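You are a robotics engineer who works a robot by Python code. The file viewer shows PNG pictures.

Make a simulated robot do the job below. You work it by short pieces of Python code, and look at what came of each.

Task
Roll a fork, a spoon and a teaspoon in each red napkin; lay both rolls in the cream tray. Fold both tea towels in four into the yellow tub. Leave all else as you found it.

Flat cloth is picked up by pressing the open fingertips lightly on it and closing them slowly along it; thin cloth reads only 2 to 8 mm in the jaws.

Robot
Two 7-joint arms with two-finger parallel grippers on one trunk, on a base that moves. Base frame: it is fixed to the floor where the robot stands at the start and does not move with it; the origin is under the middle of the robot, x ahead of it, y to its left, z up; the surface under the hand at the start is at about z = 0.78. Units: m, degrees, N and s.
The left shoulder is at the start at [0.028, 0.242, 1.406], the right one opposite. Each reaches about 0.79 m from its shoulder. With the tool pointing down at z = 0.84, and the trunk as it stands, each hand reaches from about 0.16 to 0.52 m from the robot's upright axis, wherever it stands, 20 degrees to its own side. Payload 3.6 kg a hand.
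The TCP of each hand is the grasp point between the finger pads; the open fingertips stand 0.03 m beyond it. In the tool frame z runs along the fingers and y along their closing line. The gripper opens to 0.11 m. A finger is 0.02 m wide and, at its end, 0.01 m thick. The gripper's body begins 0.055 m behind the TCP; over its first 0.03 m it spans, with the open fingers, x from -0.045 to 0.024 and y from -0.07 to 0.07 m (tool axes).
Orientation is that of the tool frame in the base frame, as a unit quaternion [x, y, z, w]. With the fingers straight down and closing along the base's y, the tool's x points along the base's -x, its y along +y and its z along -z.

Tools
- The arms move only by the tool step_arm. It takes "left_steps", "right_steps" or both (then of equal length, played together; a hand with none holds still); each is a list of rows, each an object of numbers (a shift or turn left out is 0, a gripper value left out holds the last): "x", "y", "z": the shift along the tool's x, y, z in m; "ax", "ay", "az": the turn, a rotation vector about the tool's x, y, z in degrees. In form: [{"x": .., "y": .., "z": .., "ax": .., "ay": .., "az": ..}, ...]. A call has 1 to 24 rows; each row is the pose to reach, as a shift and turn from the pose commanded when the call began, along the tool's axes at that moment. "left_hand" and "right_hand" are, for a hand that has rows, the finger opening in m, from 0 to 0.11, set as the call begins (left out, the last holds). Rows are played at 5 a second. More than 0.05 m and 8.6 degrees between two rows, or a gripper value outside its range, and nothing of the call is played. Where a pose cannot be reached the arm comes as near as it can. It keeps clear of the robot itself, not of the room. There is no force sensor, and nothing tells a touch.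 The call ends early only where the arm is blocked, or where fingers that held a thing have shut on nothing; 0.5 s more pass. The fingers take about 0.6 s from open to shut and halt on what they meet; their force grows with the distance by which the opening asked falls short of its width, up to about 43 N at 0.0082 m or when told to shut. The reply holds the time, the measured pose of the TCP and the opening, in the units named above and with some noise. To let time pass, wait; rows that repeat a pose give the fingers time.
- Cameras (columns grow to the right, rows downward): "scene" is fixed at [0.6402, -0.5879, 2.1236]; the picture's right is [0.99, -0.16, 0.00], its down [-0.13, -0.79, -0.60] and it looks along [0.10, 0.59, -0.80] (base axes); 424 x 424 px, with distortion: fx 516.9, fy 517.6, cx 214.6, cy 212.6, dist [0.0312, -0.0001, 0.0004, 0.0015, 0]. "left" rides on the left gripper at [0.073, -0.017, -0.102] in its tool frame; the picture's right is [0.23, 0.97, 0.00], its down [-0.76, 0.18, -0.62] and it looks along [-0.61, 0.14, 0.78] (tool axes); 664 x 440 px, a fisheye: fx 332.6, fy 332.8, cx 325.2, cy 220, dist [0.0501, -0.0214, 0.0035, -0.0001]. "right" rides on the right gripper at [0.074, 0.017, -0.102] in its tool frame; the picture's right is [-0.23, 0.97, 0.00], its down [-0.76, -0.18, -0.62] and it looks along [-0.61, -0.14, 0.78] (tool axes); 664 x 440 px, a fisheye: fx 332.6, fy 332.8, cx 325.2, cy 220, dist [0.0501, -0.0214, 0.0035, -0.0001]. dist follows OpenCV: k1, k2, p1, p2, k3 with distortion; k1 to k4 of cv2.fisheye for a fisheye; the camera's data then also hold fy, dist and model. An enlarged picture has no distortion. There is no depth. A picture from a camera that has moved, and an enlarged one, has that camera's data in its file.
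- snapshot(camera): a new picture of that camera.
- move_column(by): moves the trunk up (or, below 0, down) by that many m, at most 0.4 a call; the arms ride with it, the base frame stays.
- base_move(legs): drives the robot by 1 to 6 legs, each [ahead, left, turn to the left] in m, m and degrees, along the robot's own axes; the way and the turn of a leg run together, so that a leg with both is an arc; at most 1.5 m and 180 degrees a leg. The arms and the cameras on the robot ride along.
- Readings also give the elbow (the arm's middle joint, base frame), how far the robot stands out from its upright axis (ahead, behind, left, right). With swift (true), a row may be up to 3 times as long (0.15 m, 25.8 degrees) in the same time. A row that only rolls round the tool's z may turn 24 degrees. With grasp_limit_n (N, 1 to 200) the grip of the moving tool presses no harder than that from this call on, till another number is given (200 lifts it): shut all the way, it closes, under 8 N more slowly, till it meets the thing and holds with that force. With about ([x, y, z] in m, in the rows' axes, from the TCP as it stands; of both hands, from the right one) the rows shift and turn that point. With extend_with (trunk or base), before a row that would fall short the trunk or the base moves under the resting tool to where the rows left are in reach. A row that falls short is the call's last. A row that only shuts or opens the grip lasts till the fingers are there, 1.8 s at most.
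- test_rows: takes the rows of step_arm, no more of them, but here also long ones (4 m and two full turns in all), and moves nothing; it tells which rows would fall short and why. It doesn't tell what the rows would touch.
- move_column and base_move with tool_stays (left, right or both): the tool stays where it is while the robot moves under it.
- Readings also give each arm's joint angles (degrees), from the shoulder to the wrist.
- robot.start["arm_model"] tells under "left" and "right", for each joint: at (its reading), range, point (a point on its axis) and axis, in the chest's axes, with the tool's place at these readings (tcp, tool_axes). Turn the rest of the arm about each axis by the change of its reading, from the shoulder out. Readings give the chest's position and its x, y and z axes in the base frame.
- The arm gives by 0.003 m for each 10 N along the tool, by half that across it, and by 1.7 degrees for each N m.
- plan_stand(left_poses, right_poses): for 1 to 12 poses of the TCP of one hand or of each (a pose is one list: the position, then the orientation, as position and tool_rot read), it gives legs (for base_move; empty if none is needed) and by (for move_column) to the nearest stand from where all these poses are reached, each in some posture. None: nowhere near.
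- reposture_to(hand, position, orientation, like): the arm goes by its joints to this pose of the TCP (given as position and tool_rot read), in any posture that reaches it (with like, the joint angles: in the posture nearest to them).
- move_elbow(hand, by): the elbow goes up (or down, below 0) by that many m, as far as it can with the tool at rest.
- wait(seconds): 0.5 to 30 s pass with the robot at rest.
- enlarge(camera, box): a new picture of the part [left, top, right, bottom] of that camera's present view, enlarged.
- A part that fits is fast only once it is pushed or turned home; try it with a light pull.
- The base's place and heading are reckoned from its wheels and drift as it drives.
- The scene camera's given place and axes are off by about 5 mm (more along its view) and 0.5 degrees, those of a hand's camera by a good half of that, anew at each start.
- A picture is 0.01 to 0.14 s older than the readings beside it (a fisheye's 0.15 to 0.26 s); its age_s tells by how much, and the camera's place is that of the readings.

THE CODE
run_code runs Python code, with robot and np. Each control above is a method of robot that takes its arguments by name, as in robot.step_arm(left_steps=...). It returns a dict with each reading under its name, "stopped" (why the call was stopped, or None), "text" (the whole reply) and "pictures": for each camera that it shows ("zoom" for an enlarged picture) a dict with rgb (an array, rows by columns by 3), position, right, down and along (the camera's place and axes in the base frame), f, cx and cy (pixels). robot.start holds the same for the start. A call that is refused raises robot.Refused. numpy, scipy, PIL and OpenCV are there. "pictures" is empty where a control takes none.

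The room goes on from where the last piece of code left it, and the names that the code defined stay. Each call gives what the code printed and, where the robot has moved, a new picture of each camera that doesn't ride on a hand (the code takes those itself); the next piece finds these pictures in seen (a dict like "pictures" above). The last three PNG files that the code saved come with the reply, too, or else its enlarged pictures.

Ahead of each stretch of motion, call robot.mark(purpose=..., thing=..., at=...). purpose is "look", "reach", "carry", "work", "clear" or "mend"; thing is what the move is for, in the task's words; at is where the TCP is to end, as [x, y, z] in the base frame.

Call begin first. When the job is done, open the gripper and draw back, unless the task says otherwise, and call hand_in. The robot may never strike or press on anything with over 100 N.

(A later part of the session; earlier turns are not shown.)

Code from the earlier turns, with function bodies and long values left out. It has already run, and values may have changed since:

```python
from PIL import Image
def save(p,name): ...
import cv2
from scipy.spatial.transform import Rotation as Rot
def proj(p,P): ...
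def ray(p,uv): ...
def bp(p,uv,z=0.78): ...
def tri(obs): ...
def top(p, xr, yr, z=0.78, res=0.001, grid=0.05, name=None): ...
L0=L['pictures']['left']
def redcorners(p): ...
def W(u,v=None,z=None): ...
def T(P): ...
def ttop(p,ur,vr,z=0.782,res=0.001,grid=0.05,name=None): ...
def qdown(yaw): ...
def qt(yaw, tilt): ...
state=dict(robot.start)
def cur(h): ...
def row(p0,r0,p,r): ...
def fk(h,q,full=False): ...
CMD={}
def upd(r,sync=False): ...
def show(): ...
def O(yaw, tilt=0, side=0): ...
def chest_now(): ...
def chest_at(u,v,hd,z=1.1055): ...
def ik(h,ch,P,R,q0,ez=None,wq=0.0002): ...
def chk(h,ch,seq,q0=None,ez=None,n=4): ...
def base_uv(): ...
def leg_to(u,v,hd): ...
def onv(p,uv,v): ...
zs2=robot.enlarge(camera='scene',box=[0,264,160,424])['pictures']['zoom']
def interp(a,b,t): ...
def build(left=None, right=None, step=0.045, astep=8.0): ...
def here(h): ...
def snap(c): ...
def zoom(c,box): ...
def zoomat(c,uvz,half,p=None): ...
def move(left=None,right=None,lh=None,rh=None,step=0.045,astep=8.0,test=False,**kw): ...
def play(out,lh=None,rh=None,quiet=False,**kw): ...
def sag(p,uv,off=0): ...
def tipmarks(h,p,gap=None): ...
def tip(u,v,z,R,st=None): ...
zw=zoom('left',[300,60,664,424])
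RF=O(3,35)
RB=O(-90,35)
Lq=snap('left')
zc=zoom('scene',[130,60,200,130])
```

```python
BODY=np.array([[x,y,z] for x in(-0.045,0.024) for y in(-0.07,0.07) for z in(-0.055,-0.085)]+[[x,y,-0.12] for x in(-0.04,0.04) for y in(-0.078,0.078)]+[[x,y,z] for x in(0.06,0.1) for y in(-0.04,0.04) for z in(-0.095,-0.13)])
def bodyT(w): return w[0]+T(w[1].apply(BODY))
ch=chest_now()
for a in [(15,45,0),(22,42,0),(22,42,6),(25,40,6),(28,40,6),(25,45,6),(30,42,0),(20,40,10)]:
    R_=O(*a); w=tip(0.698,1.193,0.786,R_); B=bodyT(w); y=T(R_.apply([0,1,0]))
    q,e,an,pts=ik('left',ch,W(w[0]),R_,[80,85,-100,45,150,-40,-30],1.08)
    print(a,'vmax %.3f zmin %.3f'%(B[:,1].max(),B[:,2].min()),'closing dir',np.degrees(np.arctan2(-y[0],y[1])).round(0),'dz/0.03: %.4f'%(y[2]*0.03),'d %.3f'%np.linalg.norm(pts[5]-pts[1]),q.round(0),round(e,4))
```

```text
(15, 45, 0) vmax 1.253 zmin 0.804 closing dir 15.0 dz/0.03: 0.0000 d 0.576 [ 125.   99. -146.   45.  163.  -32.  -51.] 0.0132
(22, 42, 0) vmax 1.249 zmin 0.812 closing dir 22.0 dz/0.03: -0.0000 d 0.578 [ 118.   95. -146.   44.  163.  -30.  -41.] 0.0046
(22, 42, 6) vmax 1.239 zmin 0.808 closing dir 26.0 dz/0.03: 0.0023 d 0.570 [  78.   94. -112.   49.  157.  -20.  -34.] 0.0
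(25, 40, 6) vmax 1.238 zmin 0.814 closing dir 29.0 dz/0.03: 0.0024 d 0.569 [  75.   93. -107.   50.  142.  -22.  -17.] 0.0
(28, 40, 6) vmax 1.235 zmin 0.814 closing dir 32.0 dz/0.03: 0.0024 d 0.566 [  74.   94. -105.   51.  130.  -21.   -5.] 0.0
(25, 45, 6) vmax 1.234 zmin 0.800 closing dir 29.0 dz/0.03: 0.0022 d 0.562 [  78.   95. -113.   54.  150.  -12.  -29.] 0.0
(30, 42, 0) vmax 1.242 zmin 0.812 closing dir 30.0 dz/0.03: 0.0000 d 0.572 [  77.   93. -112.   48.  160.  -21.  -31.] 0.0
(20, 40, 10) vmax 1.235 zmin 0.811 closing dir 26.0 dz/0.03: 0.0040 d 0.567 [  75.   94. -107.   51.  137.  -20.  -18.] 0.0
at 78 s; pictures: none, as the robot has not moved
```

```python
def simq(h,rows,q0=None,ch=None,verbose=True):
    ch=ch or chest_now(); q=np.array(state[h+'_joint angles'] if q0 is None else q0,float); E=[]
    for P,R_ in rows:
        q,e,a,pts=ik(h,ch,P,R_,q); E.append(T(pts[3]))
    E=np.array(E)
    if verbose: print(h,'pred q',q.round(0),'elbow',E[-1].round(3),'lowest',E[E[:,2].argmin()].round(3),'err %.3f'%e)
    return q,E
sv=CMD['left']; w=tip(0.741,1.141,0.7845,O(3,35)); CMD['left']=(W(w[0]),w[1])
o=build(left=[tip(0.741,1.13,0.84,O(3,35),0.03),tip(0.76,0.9,0.9,O(-20,35)),tip(0.72,0.5,0.9,O(-58,35)),tip(0.6,0.2,0.87,O(-85,35)),tip(0.558,0.102,0.84,RB)]); CMD['left']=sv
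simq('left',o['left'],[55.0,80.4,-73.1,23.4,164.2,-58.4,-46.6])
RS=O(22,40,7)
wp=[tip(0.559,0.11,0.85,RB,0.03),tip(0.7,0.45,0.9,O(-58,35)),tip(0.76,0.85,0.9,O(-10,36)),tip(0.72,1.1,0.87,O(16,39,5)),tip(0.698,1.185,0.828,RS)]
simq('left',build(left=wp)['left'])
robot.mark(purpose='reach',thing='teaspoon',at=W(0.68,1.185,0.81).tolist())
move(left=wp)
Lq=snap('left'); save(Lq,'l.png')
ttop(Lq,(0.6,0.9),(1.0,1.3),z=0.787,res=0.0004,grid=0.02,name='t.png')
save(zoom('scene',[190,40,290,140]),'z.png')
```

```text
left pred q [ 71.  -6. -71.  89.  77. -88.  32.] elbow [0.566 0.508 0.945] lowest [0.579 0.537 0.945] err 0.000
left pred q [ 116.  102. -121.   58.  106.  -37.    3.] elbow [0.358 0.938 1.078] lowest [0.611 0.512 1.059] err 0.000
t 84.9 stopped None base uv [0.166 0.416] hd -13.6 chest [0.247 0.397 1.106]
left uvz [0.681  1.1742 0.8514] err [-0.6 -0.2  0.6] 0.3 gap 0.0299 elb [0.356 0.938 1.077] q [115.9, 103.0, -120.8, 58.2, 105.6, -37.2, 3.7]
right uvz [ 0.3742 -0.1414  0.9504] err [-0.2 -0.4 -0.4] 0.1 gap 0.11 elb [ 0.089 -0.132  1.106] q [100.5, 104.0, -85.5, 102.4, 160.0, -116.5, -55.9]
at 85 s; pictures: scene, l.png, t.png, z.png
```

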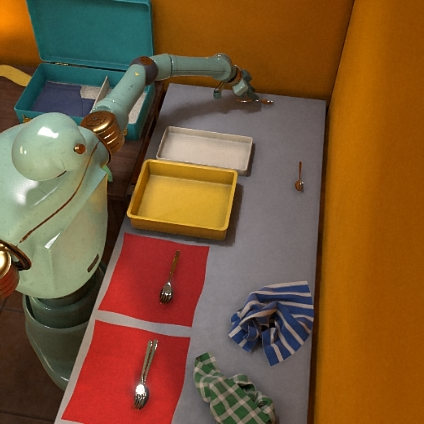

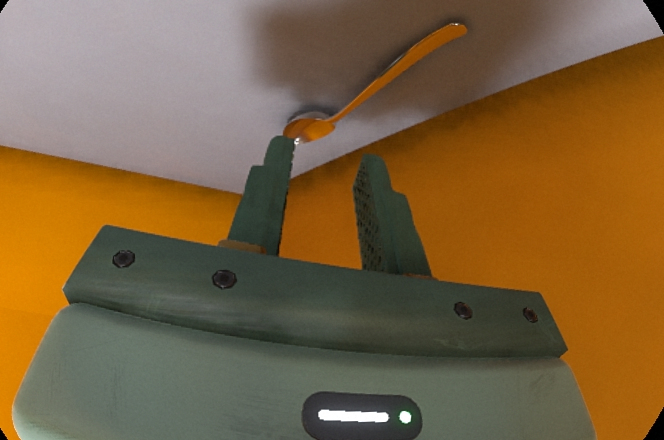

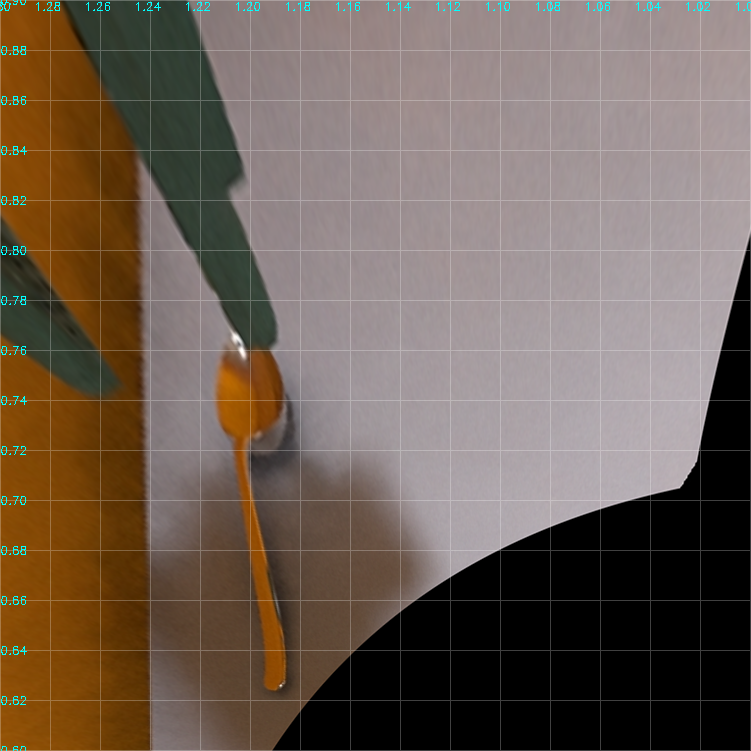

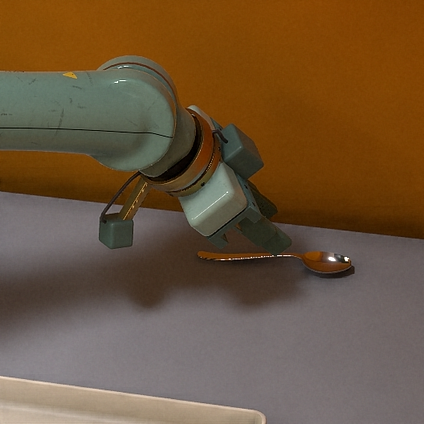

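```python
move(left=[tip(0.704,1.197,0.803,RS,0.02),tip(0.705,1.198,0.7855,RS,0.01)])
Lq=snap('left'); save(Lq,'l0.png')
move(left=[here('left')],lh=0.0)
assert state['left_finger_gap']>0.002
RP=Rot.from_euler('z',-90-26,degrees=True)*RS
wp=[tip(0.705,1.18,0.835,RS,0.03),tip(0.76,0.9,0.9,Rot.from_euler('z',-30,degrees=True)*RS),tip(0.72,0.5,0.9,Rot.from_euler('z',-75,degrees=True)*RS),tip(0.6,0.2,0.87,Rot.from_euler('z',-108,degrees=True)*RS),tip(0.558,0.085,0.845,RP)]
q,E=simq('left',build(left=wp)['left']); print(E[::3].round(2))
```

```text
t 86.1 stopped None base uv [0.166 0.416] hd -13.6 chest [0.246 0.396 1.106]
left uvz [0.6881 1.1868 0.8123] err [-0.6 -0.7  4. ] 0.7 gap 0.0301 elb [0.405 0.928 1.079] q [118.8, 92.4, -147.3, 44.9, 144.9, -25.1, -24.1]
right uvz [ 0.3736 -0.1425  0.9494] err [-0.9 -1.5 -1.4] 0.1 gap 0.11 elb [ 0.089 -0.132  1.106] q [100.5, 104.0, -85.5, 102.4, 160.0, -116.4, -56.0]
t 87.2 stopped None base uv [0.167 0.416] hd -13.6 chest [0.247 0.396 1.106]
left uvz [0.6889 1.187  0.8114] err [ 0.3 -0.4  3.1] 0.7 gap 0.002 elb [0.406 0.929 1.079] q [117.8, 92.3, -146.7, 44.9, 145.8, -24.7, -24.7]
right uvz [ 0.3739 -0.142   0.9497] err [-0.5 -0.9 -1.1] 0.1 gap 0.11 elb [ 0.089 -0.132  1.106] q [100.5, 104.0, -85.5, 102.4, 160.0, -116.5, -55.9]
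Traceback (most recent call last):
  File "code39", line 5, in <module>
    assert state['left_finger_gap']>0.002
           ^^^^^^^^^^^^^^^^^^^^^^^^^^^^^^
AssertionError
at 87 s; pictures: scene, l0.png
```

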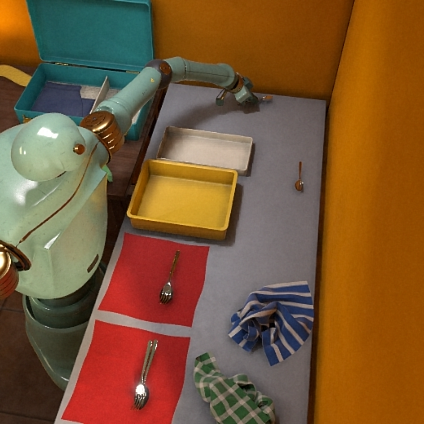

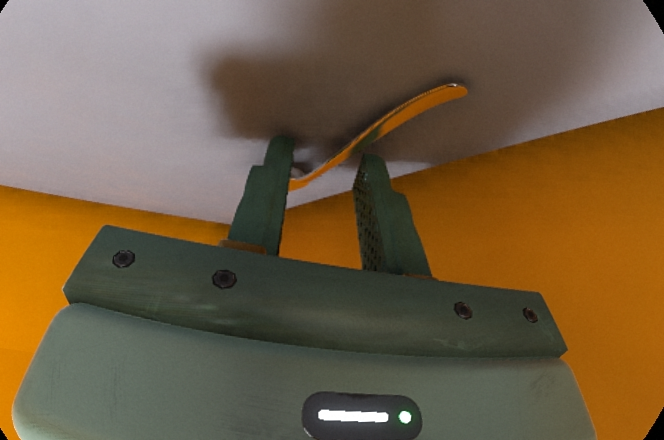

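```python
save(zoom('left',[200,30,480,310]),'l.png'); save(zoom('scene',[210,60,290,140]),'z.png')
```

```text
at 87 s; pictures: l.png, z.png
```

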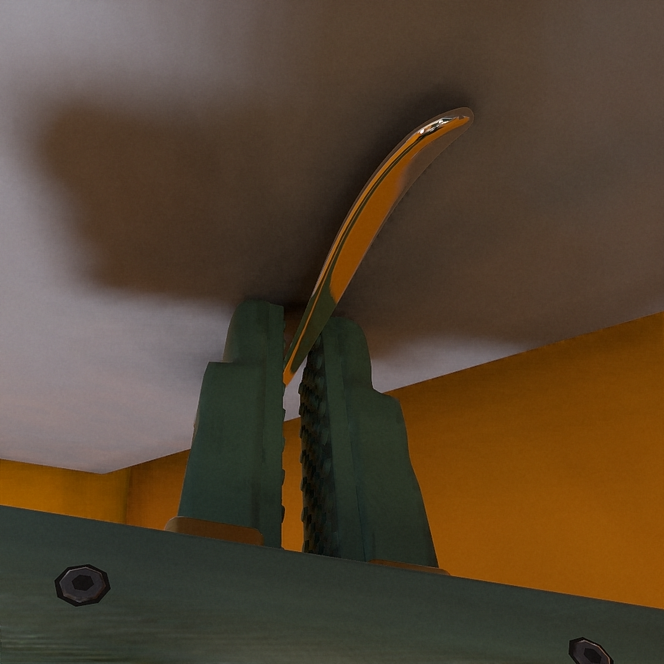

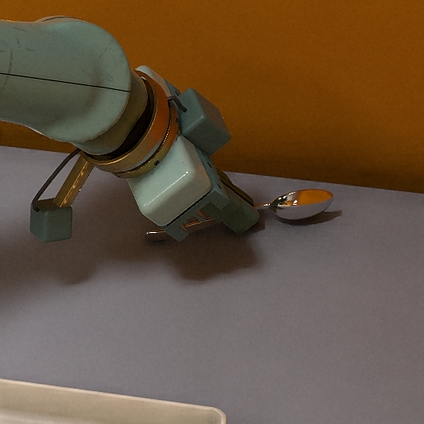

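```python
zl=zoom('left',[200,30,480,310]); e_=T(bp(zl,(465,117),0.780)); n_=T(bp(zl,(291,375),0.788)); print(e_,n_); ang=np.degrees(np.arctan2(n_[1]-e_[1],n_[0]-e_[0])); print(ang)
def Rz(a): return Rot.from_euler('z',a,degrees=True)
RP=Rz(-90-ang)*RS
wp=[tip(0.705,1.18,0.835,RS,0.03),tip(0.76,0.9,0.9,Rz(-30)*RS),tip(0.72,0.5,0.9,Rz(-75)*RS),tip(0.6,0.2,0.87,Rz(-82-ang)*RS),tip(0.558,0.075,0.85,RP)]
q,E=simq('left',build(left=wp)['left']); print(E[::3].round(2))
assert E[:,2].min()>0.97
robot.mark(purpose='carry',thing='teaspoon',at=W(0.557,0.1,0.835).tolist())
move(left=wp)
Lq=snap('left'); save(Lq,'l.png')
save(zoom('scene',[100,324,200,424]),'z.png'); save(zoom('right',[100,60,320,280]),'r.png')
```

```text
[0.63731604 1.17262307 0.78      ] [0.71854231 1.20578057 0.788     ]
22.205847593936017
left pred q [ 96.  -6. -98.  89.  72. -57.  49.] elbow [0.603 0.493 1.059] lowest [0.603 0.493 1.059] err 0.000
[[0.38 0.93 1.08]
 [0.33 0.94 1.09]
 [0.32 0.94 1.09]
 [0.34 0.94 1.09]
 [0.38 0.94 1.1 ]
 [0.46 0.91 1.1 ]
 [0.55 0.85 1.1 ]
 [0.61 0.75 1.09]
 [0.63 0.65 1.08]
 [0.62 0.53 1.07]]
t 94.1 stopped None base uv [0.166 0.416] hd -13.6 chest [0.248 0.397 1.106]
left uvz [0.5528 0.0936 0.873 ] err [-1.6 -0.5  0.2] 0.2 gap 0.0019 elb [0.603 0.492 1.056] q [95.6, -6.7, -97.8, 89.2, 71.8, -58.5, 49.5]
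right uvz [ 0.3747 -0.1414  0.9505] err [ 0.2 -0.3 -0.3] 0.1 gap 0.11 elb [ 0.09  -0.132  1.106] q [100.6, 104.0, -85.4, 102.4, 160.1, -116.5, -55.9]
at 94 s; pictures: scene, l.png, z.png, r.png
```

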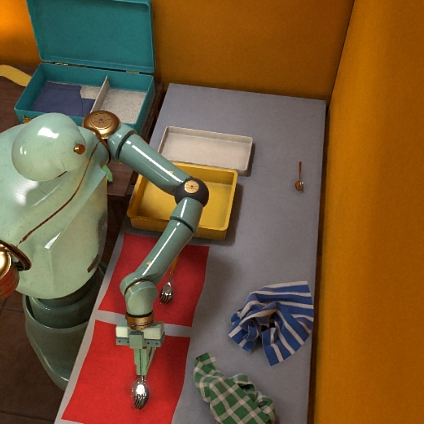

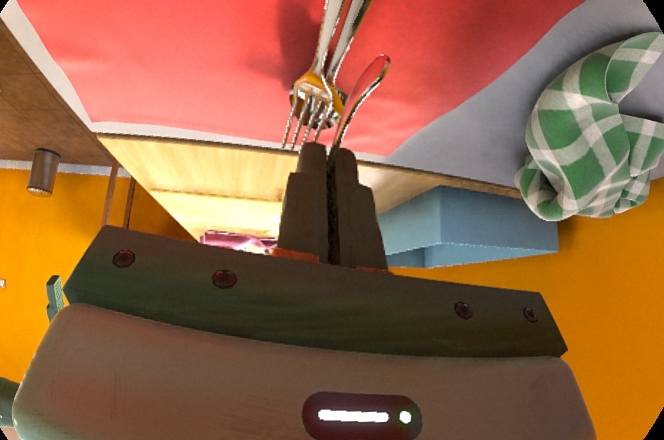

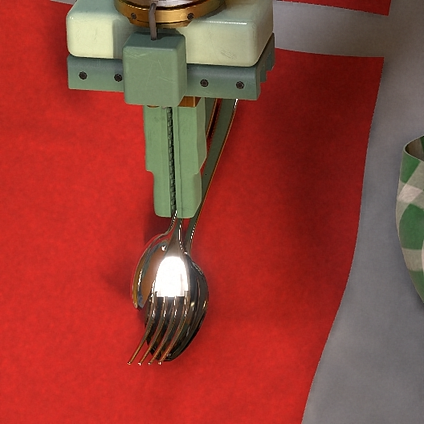

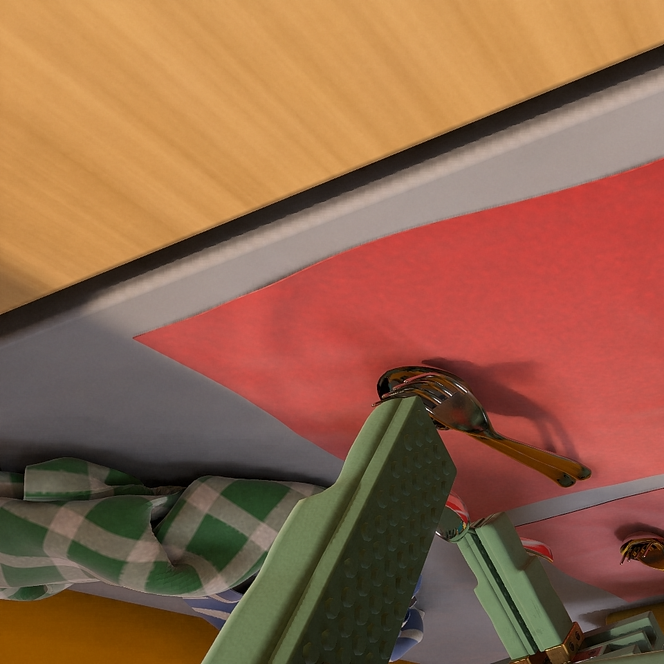

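```python
zl=zoom('left',[230,0,450,220]); save(zl,'l.png')
ttop(zl,(0.5,0.62),(-0.02,0.22),z=0.791,res=0.00025,grid=0.01,name='t.png')
```

```text
at 94 s; pictures: l.png, t.png
```

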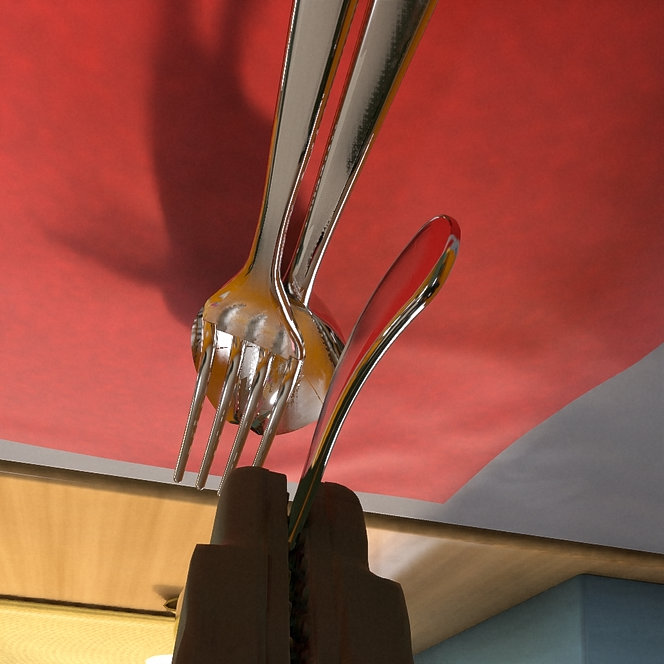

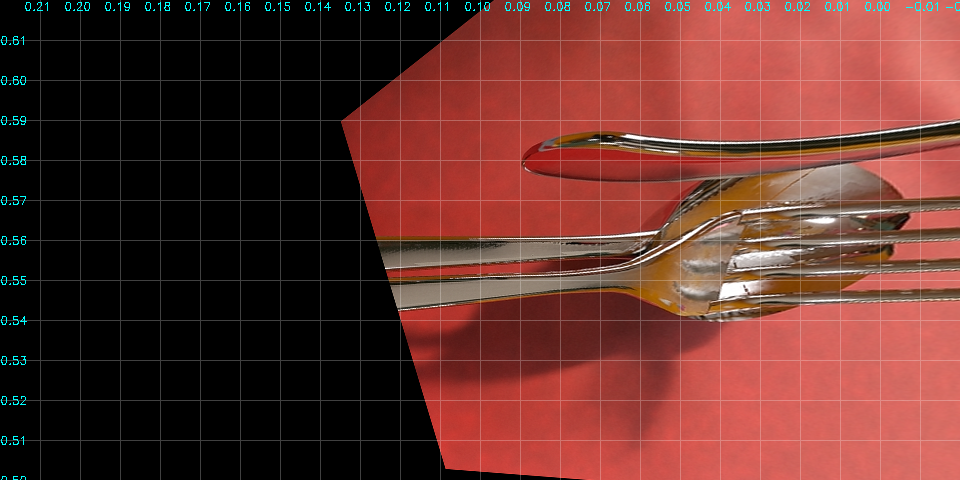

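```python
move(left=[tip(0.566,0.115,0.82,RP,0.03),tip(0.566,0.118,0.803,RP,0.009)],quiet=True)
robot.mark(purpose='clear',thing='teaspoon',at=W(0.566,0.13,0.88).tolist())
move(left=[here('left')],lh=0.016,quiet=True)
save(zoom('scene',[100,324,200,424]),'z.png')
R5=O(-90,0,6)
robot.mark(purpose='reach',thing='teaspoon',at=W(0.90,0.84,0.81).tolist())
wp=[tip(0.567,0.125,0.85,RP,0.03),tip(0.72,0.45,0.89,O(-92,20,6)),tip(0.87,0.77,0.87,O(-90,3,6)),tip(0.898,0.842,0.835,R5)]
q,E=simq('left',build(left=wp)['left'])
move(left=wp+[tip(0.898,0.842,0.78,R5)],test=True)
move(left=wp,lh=0.03)
Lq=snap('left'); save(Lq,'l.png')
ttop(Lq,(0.8,0.98),(0.72,0.96),z=0.787,res=0.0003,grid=0.02,name='t.png')
```

```text
left pred q [100.  49. -97.  30. 125. -92. -68.] elbow [0.593 0.786 1.084] lowest [0.617 0.537 1.041] err 0.000
22 rows; every row is in reach
t 100.6 stopped None base uv [0.166 0.416] hd -13.6 chest [0.248 0.397 1.105]
left uvz [0.8936 0.8418 0.8671] err [-1.3 -0.2  2.3] 0.4 gap 0.0299 elb [0.589 0.793 1.085] q [100.0, 50.9, -95.7, 33.4, 124.0, -92.6, -66.8]
right uvz [ 0.3742 -0.1416  0.9506] err [-0.2 -0.5 -0.2] 0.1 gap 0.11 elb [ 0.089 -0.132  1.105] q [100.6, 104.1, -85.3, 102.4, 160.2, -116.7, -55.7]
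at 101 s; pictures: scene, z.png, l.png, t.png
```

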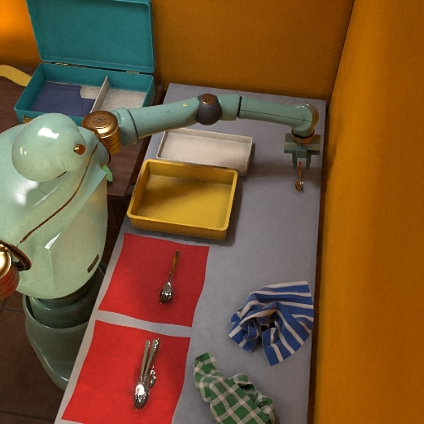

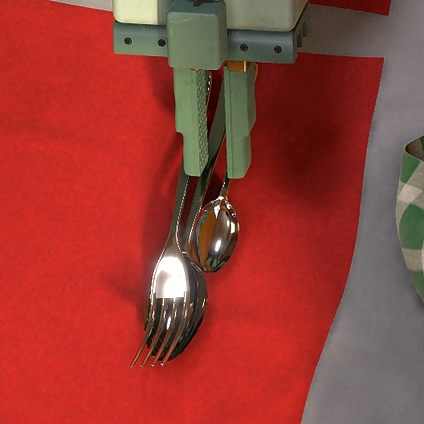

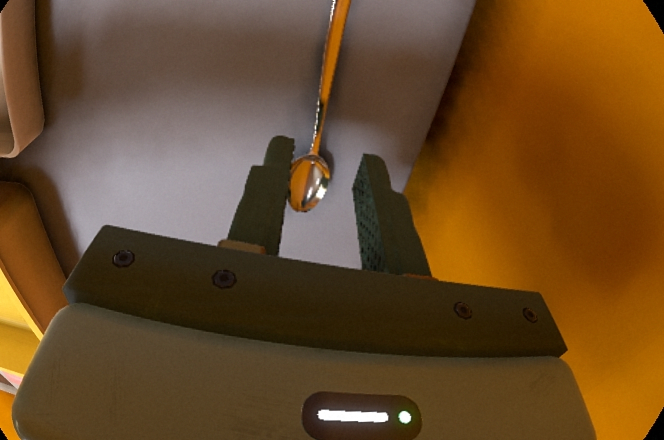

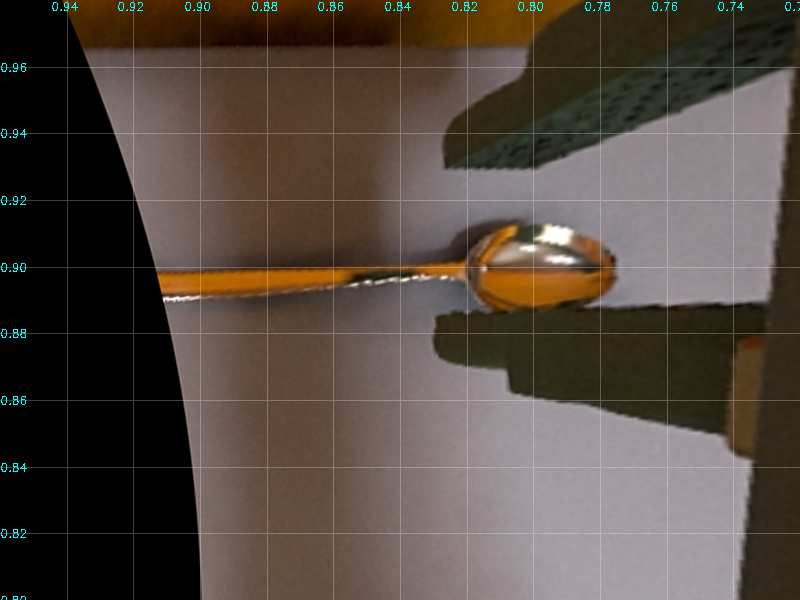

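```python
R5=O(-88,0,5)
move(left=[tip(0.899,0.847,0.798,R5,0.02),tip(0.899,0.847,0.7795,R5,0.01)],quiet=True)
move(left=[here('left')],lh=0.0,grasp_limit_n=15)
save(zoom('left',[200,30,480,310]),'l0.png')
RP=O(-90,0,3)
wp=[tip(0.89,0.835,0.84,R5,0.03),tip(0.8,0.66,0.895,R5),tip(0.65,0.46,0.885,RP),tip(0.568,0.41,0.845,RP)]
q,E=simq('left',build(left=wp)['left']); assert E[:,2].min()>0.97 and state['left_finger_gap']>0.001
robot.mark(purpose='carry',thing='teaspoon',at=W(0.568,0.41,0.83).tolist())
move(left=wp)
Lq=snap('left'); save(Lq,'l.png')
ttop(Lq,(0.5,0.62),(0.26,0.5),z=0.791,res=0.00025,grid=0.01,name='t.png')
```

```text
t 105.7 stopped None base uv [0.166 0.416] hd -13.6 chest [0.247 0.397 1.105]
left uvz [0.8947 0.847  0.813 ] err [-1.7  0.1  3.6] 0.5 gap 0.0051 elb [0.611 0.741 1.049] q [86.6, 38.3, -39.8, 11.5, 78.5, -94.8, -76.6]
right uvz [ 0.3744 -0.1417  0.9503] err [ 0.  -0.6 -0.5] 0.1 gap 0.11 elb [ 0.089 -0.132  1.106] q [100.6, 104.0, -85.5, 102.4, 160.1, -116.5, -55.9]
left pred q [  85.   30.  -79.  127.  121. -127.   63.] elbow [0.618 0.689 1.016] lowest [0.618 0.689 1.016] err 0.000
t 109.6 stopped None base uv [0.166 0.416] hd -13.6 chest [0.247 0.397 1.105]
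left uvz [0.5647 0.4095 0.8745] err [-1.8 -0.5 -0.5] 0.5 gap 0.0054 elb [0.613 0.684 0.999] q [80.8, 28.5, -75.1, 127.3, 122.8, -134.3, 67.2]
right uvz [ 0.3745 -0.1418  0.9503] err [ 0.  -0.7 -0.5] 0.1 gap 0.11 elb [ 0.089 -0.132  1.106] q [100.6, 104.0, -85.5, 102.4, 160.0, -116.5, -55.9]
at 110 s; pictures: scene, l0.png, l.png, t.png
```

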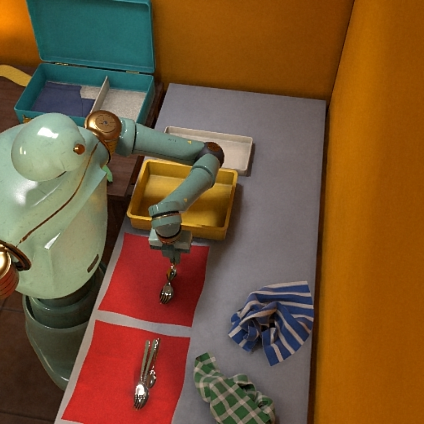

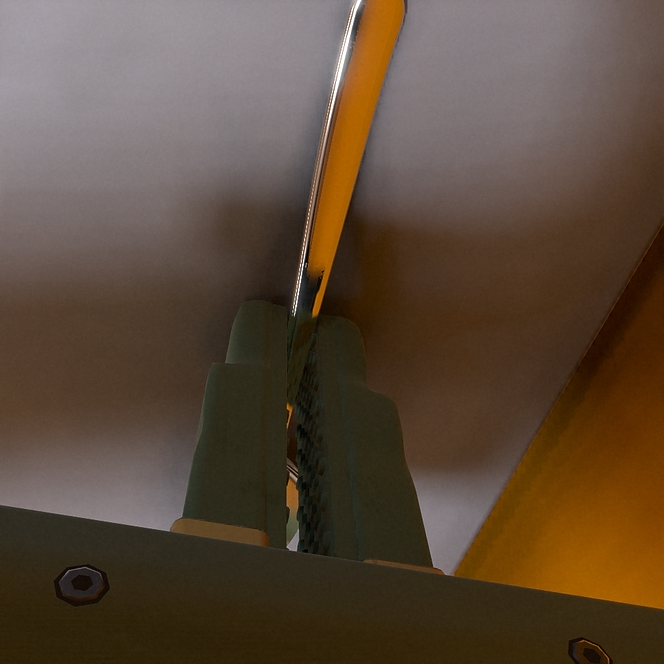

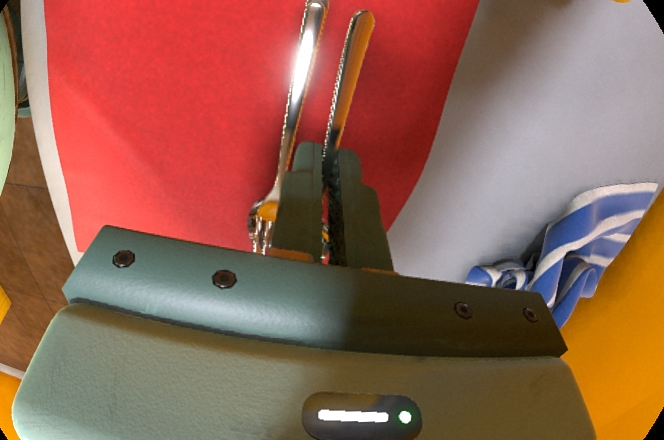

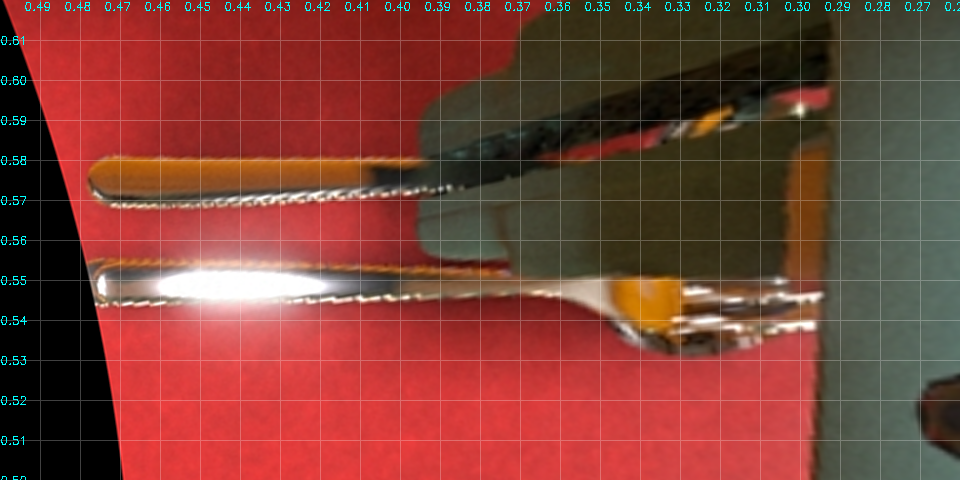

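```python
move(left=[tip(0.566,0.42,0.812,RP,0.02),tip(0.566,0.42,0.797,RP,0.008)],quiet=True)
robot.mark(purpose='clear',thing='teaspoon',at=W(0.57,0.43,0.9).tolist())
move(left=[here('left')],lh=0.02,quiet=True)
move(left=[tip(0.58,0.44,0.87,O(-90),0.035)])
save(zoom('scene',[120,230,220,330]),'z.png')
def OL(lean,yaw=0): return Rz(yaw)*O(-90,0,lean)     # lean>0: fingers point away from the robot
def OR(lean,yaw=0): return Rz(yaw)*O(90,0,-lean)
print(T(OL(20).apply([0,0,1])),T(OR(20).apply([0,0,1])))
def trial(st,z,pts,vc,dv,ez):
    ch=chest_at(*st,z)
    for h,Of,s,q in(('left',OL,1,[95,30,-95,110,118,-100,50]),('right',OR,-1,[95,30,-95,110,118,-100,50])):
        first=True
        for (u,zz,ln) in pts:
            w=tip(u,vc+s*dv,zz,Of(ln)); q,e,a,p=ik(h,ch,W(w[0]),w[1],q,ez if first else None); first=False
            print(h[0],(u,zz,ln),'err %.3f %.0f d %.3f'%(e,a,np.linalg.norm(p[5]-p[1])),q.round(0),T(p[3]).round(2))
pts=[(0.63,0.78,0),(0.58,0.83,20),(0.52,0.8,40),(0.39,0.78,0),(0.5,0.92,-10),(0.6,0.82,-28)]
trial((0.11,0.38,0),1.18,pts,0.38,0.09,1.16)
```

```text
t 112.7 stopped None base uv [0.166 0.416] hd -13.6 chest [0.247 0.397 1.105]
left uvz [0.5789 0.44   0.9008] err [-1.1  0.   0.8] 0.5 gap 0.0204 elb [0.611 0.718 1.018] q [83.4, 35.0, -70.9, 128.1, 130.6, -133.8, 62.3]
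right uvz [ 0.3744 -0.1418  0.9503] err [-0.1 -0.8 -0.5] 0.1 gap 0.11 elb [ 0.089 -0.132  1.106] q [100.6, 104.0, -85.4, 102.4, 160.1, -116.6, -55.9]
[ 3.42020143e-01 -8.43074635e-18 -9.39692621e-01] [ 3.42020143e-01 -8.43074635e-18 -9.39692621e-01]
l (0.63, 0.78, 0) err 0.000 0 d 0.496 [  98.   16. -121.   80.  112.  -69.   -6.] [0.5  0.68 1.15]
l (0.58, 0.83, 20) err 0.000 0 d 0.375 [ 102.   24. -119.  114.   79.  -78.   34.] [0.49 0.73 1.17]
l (0.52, 0.8, 40) err 0.000 0 d 0.318 [  86.   22. -125.  128.   54. -109.   69.] [0.48 0.71 1.09]
l (0.39, 0.78, 0) err 0.000 0 d 0.306 [  84.   26. -116.  130.   84.  -91.   49.] [0.47 0.74 1.09]
l (0.5, 0.92, -10) err 0.000 0 d 0.380 [ 101.   30.  -98.  113.  129. -101.   24.] [0.48 0.75 1.18]
l (0.6, 0.82, -28) err 0.000 0 d 0.558 [  85.   11.  -95.   56.  141. -116.   -6.] [0.49 0.65 1.09]
r (0.63, 0.78, 0) err 0.000 0 d 0.496 [  98.   16. -121.   80.  112.  -69.   -6.] [0.5  0.08 1.15]
r (0.58, 0.83, 20) err 0.000 0 d 0.375 [ 102.   24. -119.  114.   79.  -78.   34.] [0.49 0.03 1.17]
r (0.52, 0.8, 40) err 0.000 0 d 0.318 [  86.   22. -125.  128.   54. -109.   69.] [0.48 0.05 1.09]
r (0.39, 0.78, 0) err 0.000 0 d 0.306 [  84.   26. -116.  130.   84.  -91.   49.] [0.47 0.02 1.08]
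r (0.5, 0.92, -10) err 0.000 0 d 0.380 [ 101.   30.  -98.  113.  129. -101.   24.] [0.48 0.01 1.18]
r (0.6, 0.82, -28) err 0.000 0 d 0.558 [  85.   11.  -95.   56.  141. -116.   -6.] [0.49 0.11 1.09]
at 113 s; pictures: scene, z.png
```

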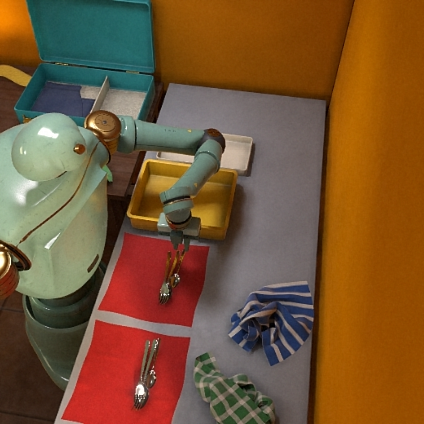

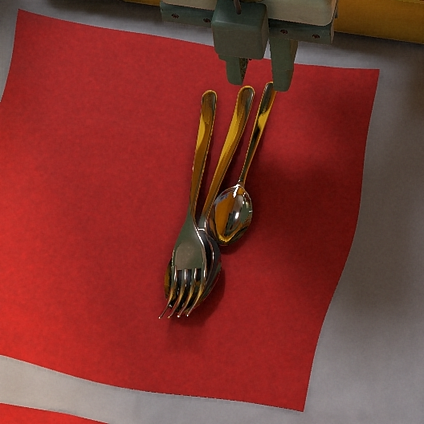

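```python
robot.mark(purpose='reach',thing='left napkin',at=W(0.55,0.425,0.813).tolist())
r=upd(robot.move_column(by=0.075),True)
r=upd(robot.base_move(legs=[leg_to(0.11,0.38,0)]),True); show()
wl=[tip(0.55,0.45,0.9,OL(0)),tip(0.55,0.44,0.84,OL(0))]
wr=[tip(0.55,0.1,0.94,OR(0)),tip(0.6,0.25,0.88,OR(0))]
o=build(wl,wr); simq('left',o['left']); simq('right',o['right'])
```

```text
t 115.5 stopped None base uv [0.111 0.38 ] hd 0.0 chest [0.168 0.381 1.18 ]
left uvz [0.5071 0.4997 0.9747] err [0. 0. 0.] 0.0 gap 0.0204 elb [0.455 0.783 1.194] q [103.1, 36.4, -97.1, 122.4, 121.5, -101.5, 40.9]
right uvz [ 0.444  -0.1138  1.025 ] err [0. 0. 0.] 0.0 gap 0.11 elb [ 0.166 -0.172  1.222] q [53.7, 102.4, -51.7, 98.0, 161.5, -105.5, -66.4]
left pred q [ 87.  23. -97. 102. 106. -97.  21.] elbow [0.479 0.716 1.112] lowest [0.479 0.716 1.112] err 0.000
right pred q [  73.   30.  -69.   99.  112. -124.   16.] elbow [0.446 0.008 1.061] lowest [0.446 0.008 1.061] err 0.000
at 116 s; pictures: scene
```

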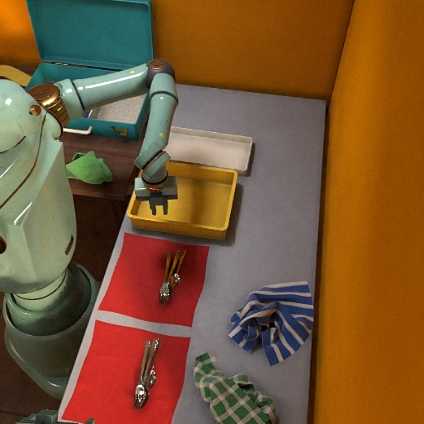

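```python
wl=[tip(0.535,0.46,0.9,OL(0)),tip(0.55,0.435,0.835,OL(0))]
wr=[tip(0.55,0.08,0.95,OR(6,-3)),tip(0.625,0.27,0.85,OR(0))]
move(wl,wr,lh=0.08,rh=0.026)
Lq=snap('left');Rq=snap('right')
def both(ur,vr,z,res=0.0005,grid=0.02,name='t.png'):
    global Lq,Rq
    Lq=snap('left');Rq=snap('right')
    Image.fromarray(np.hstack([ttop(Lq,ur,vr,z,res,grid),ttop(Rq,ur,vr,z,res,grid)])).save(name)
    Image.fromarray(np.hstack([Lq['rgb'],Rq['rgb']])).save('h.png')
both((0.44,0.68),(0.2,0.56),0.781)
```

```text
t 118.2 stopped None base uv [0.111 0.38 ] hd 0.0 chest [0.167 0.38  1.18 ]
left uvz [0.5487 0.4347 0.8647] err [-1.3 -0.3 -0.3] 0.1 gap 0.0802 elb [0.48  0.711 1.11 ] q [86.5, 21.8, -97.6, 101.4, 105.6, -96.7, 21.0]
right uvz [0.6247 0.2701 0.8802] err [-0.3  0.1  0.2] 0.3 gap 0.0264 elb [0.448 0.044 1.034] q [67.9, 22.3, -64.9, 88.6, 104.5, -124.8, 11.2]
at 118 s; pictures: scene, t.png, h.png
```

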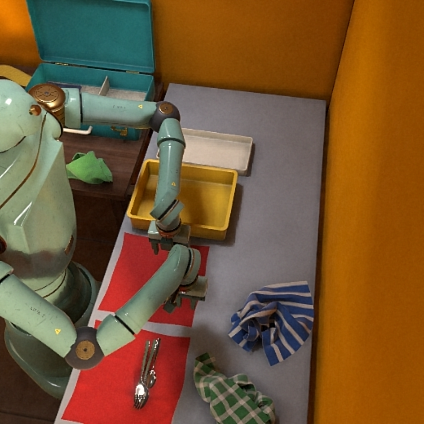

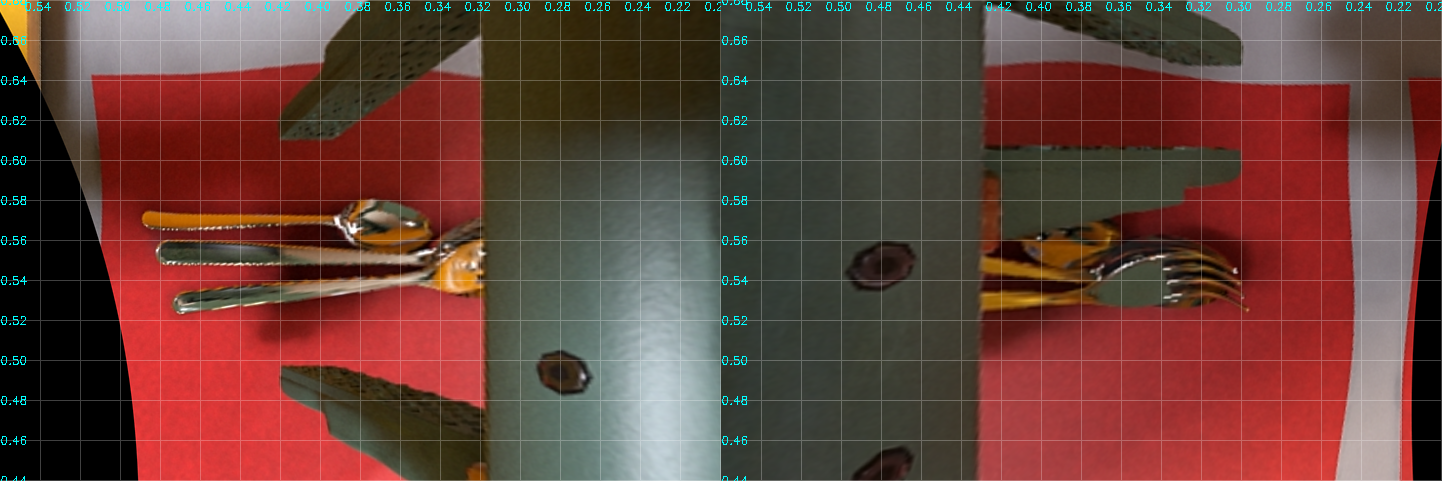

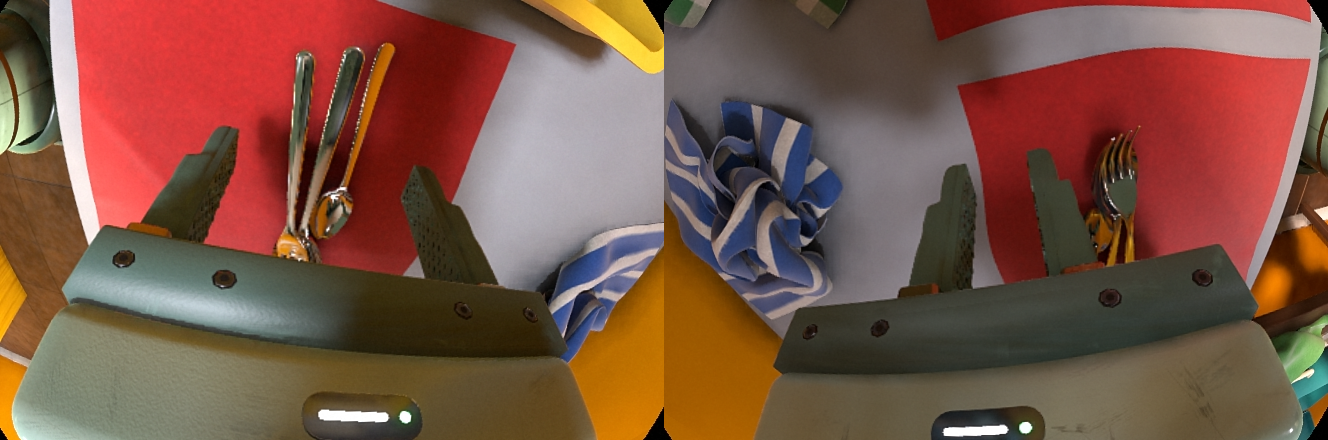

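```python
robot.mark(purpose='work',thing='fork, spoon and teaspoon',at=W(0.548,0.435,0.8135).tolist())
move([tip(0.548,0.435,0.797,OL(0),0.025),tip(0.548,0.435,0.7835,OL(0),0.01)],quiet=True)
move([here('left')],lh=0.03,grasp_limit_n=5,quiet=True)
print(state['left_finger_gap'])
save(zoom('left',[200,0,480,280]),'l.png')
robot.mark(purpose='reach',thing='left napkin',at=W(0.622,0.468,0.807).tolist())
wl=[tip(0.548,0.436,0.815,OL(0),0.015),tip(0.6,0.46,0.82,OL(0)),tip(0.623,0.468,0.795,OL(0),0.02),tip(0.623,0.468,0.776,OL(0),0.007)]
wr=[tip(0.623,0.28,0.835,OR(0)),tip(0.62,0.29,0.82,OR(0)),tip(0.62,0.29,0.795,OR(0),0.02),tip(0.62,0.29,0.776,OR(0),0.007)]
move(wl,wr,lh=0.034,rh=0.03)
both((0.5,0.68),(0.2,0.56),0.779)
```

```text
0.0313
t 125.2 stopped None base uv [0.111 0.38 ] hd 0.0 chest [0.164 0.38  1.181]
left uvz [0.6226 0.4674 0.8121] err [-0.4 -0.6  6.1] 0.3 gap 0.0342 elb [0.472 0.702 1.077] q [79.7, 20.3, -94.4, 80.5, 100.6, -91.2, 0.2]
right uvz [0.6194 0.29   0.8131] err [-0.6 -0.   7.1] 0.4 gap 0.0303 elb [0.433 0.068 0.999] q [60.8, 17.7, -65.4, 81.7, 90.8, -115.0, 2.4]
at 125 s; pictures: scene, l.png, t.png, h.png
```

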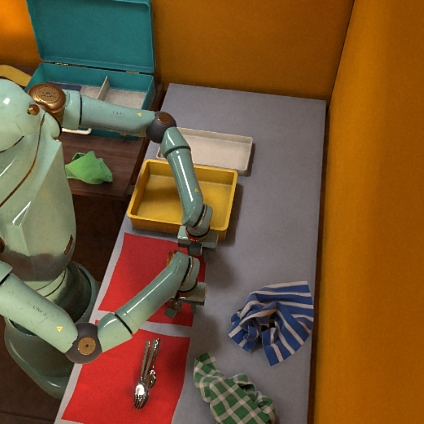

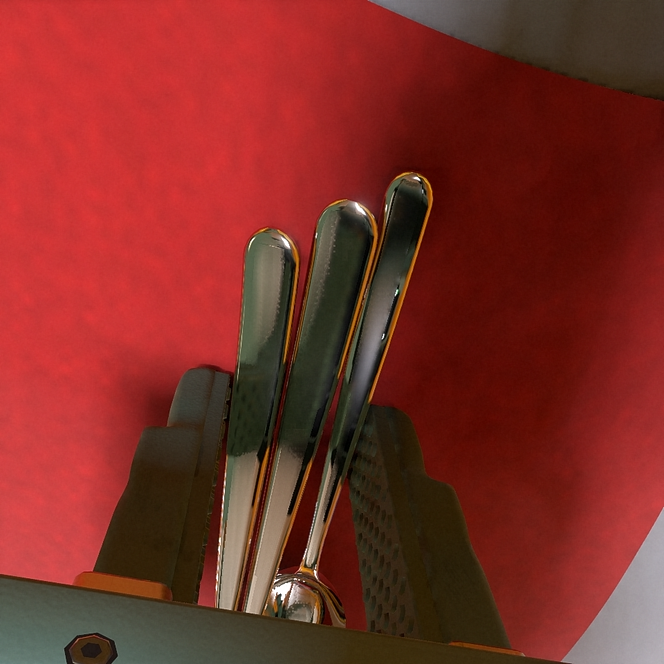

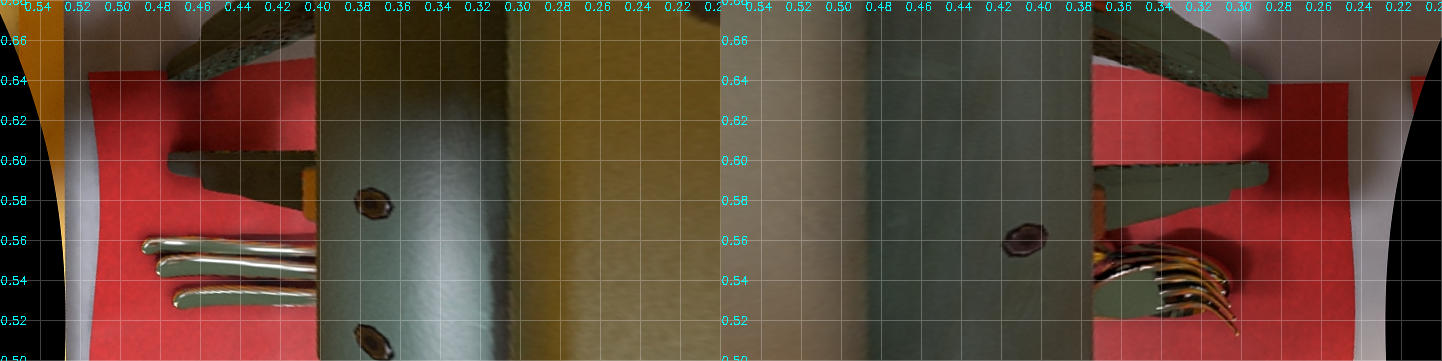

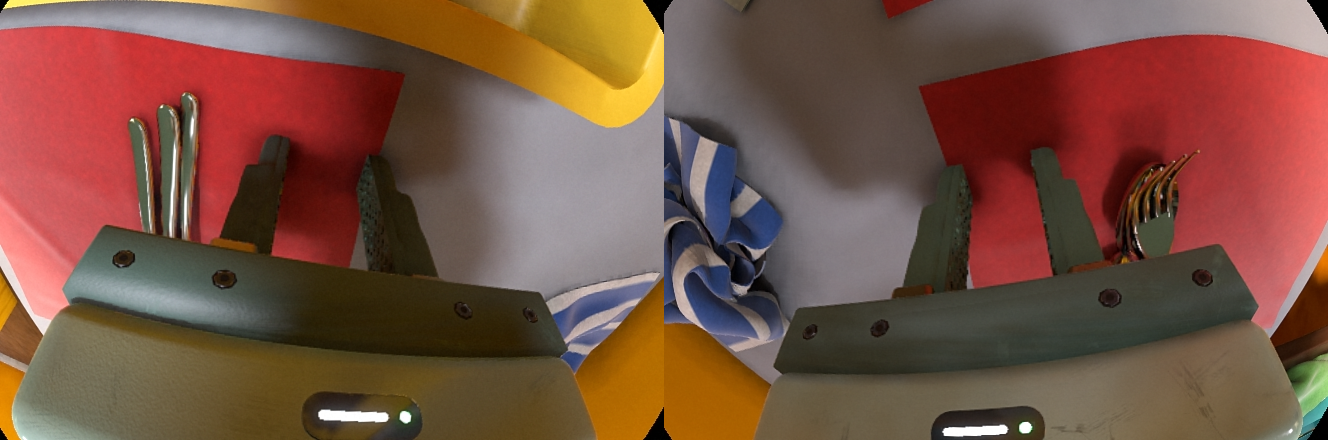

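```python
robot.mark(purpose='work',thing='left napkin',at=W(0.62,0.468,0.81).tolist())
move([tip(0.622,0.468,0.7800,OL(0))],[tip(0.62,0.29,0.7805,OR(0))],quiet=True)
move([here('left')],[here('right')],lh=0.0,rh=0.0,grasp_limit_n=7.5)
def pinchview(name='h.png'):
    a=zoom('left',[190,20,470,300]);b=zoom('right',[190,20,470,300]); Image.fromarray(np.hstack([a['rgb'],b['rgb']])).save(name)
pinchview()
```

```text
t 128.0 stopped None base uv [0.111 0.38 ] hd 0.0 chest [0.166 0.38  1.18 ]
left uvz [0.6219 0.4672 0.8122] err [-0.1 -0.8  2.2] 0.5 gap 0.0061 elb [0.471 0.704 1.077] q [79.7, 20.8, -94.3, 81.6, 100.4, -91.0, 0.5]
right uvz [0.6195 0.2905 0.8132] err [-0.5  0.5  2.7] 0.6 gap 0.0058 elb [0.433 0.067 0.999] q [60.9, 17.9, -65.5, 82.2, 91.0, -115.2, 2.9]
at 128 s; pictures: scene, h.png
```

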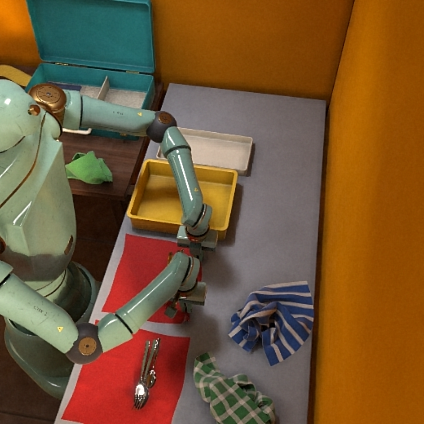

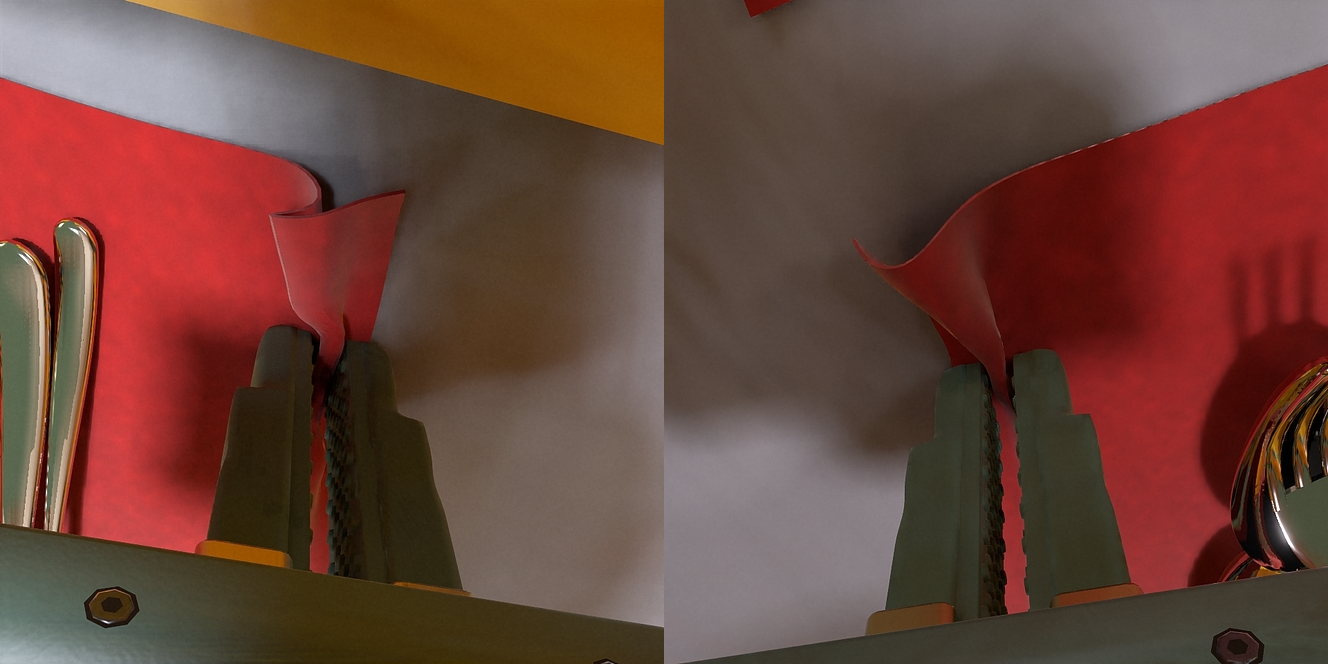

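```python
both((0.48,0.68),(0.2,0.56),0.785)
zs=zoom('scene',[90,225,220,355]); ttop(zs,(0.33,0.7),(0.18,0.56),0.782,0.0006,0.02,'z.png')
```

```text
at 128 s; pictures: t.png, h.png, z.png
```

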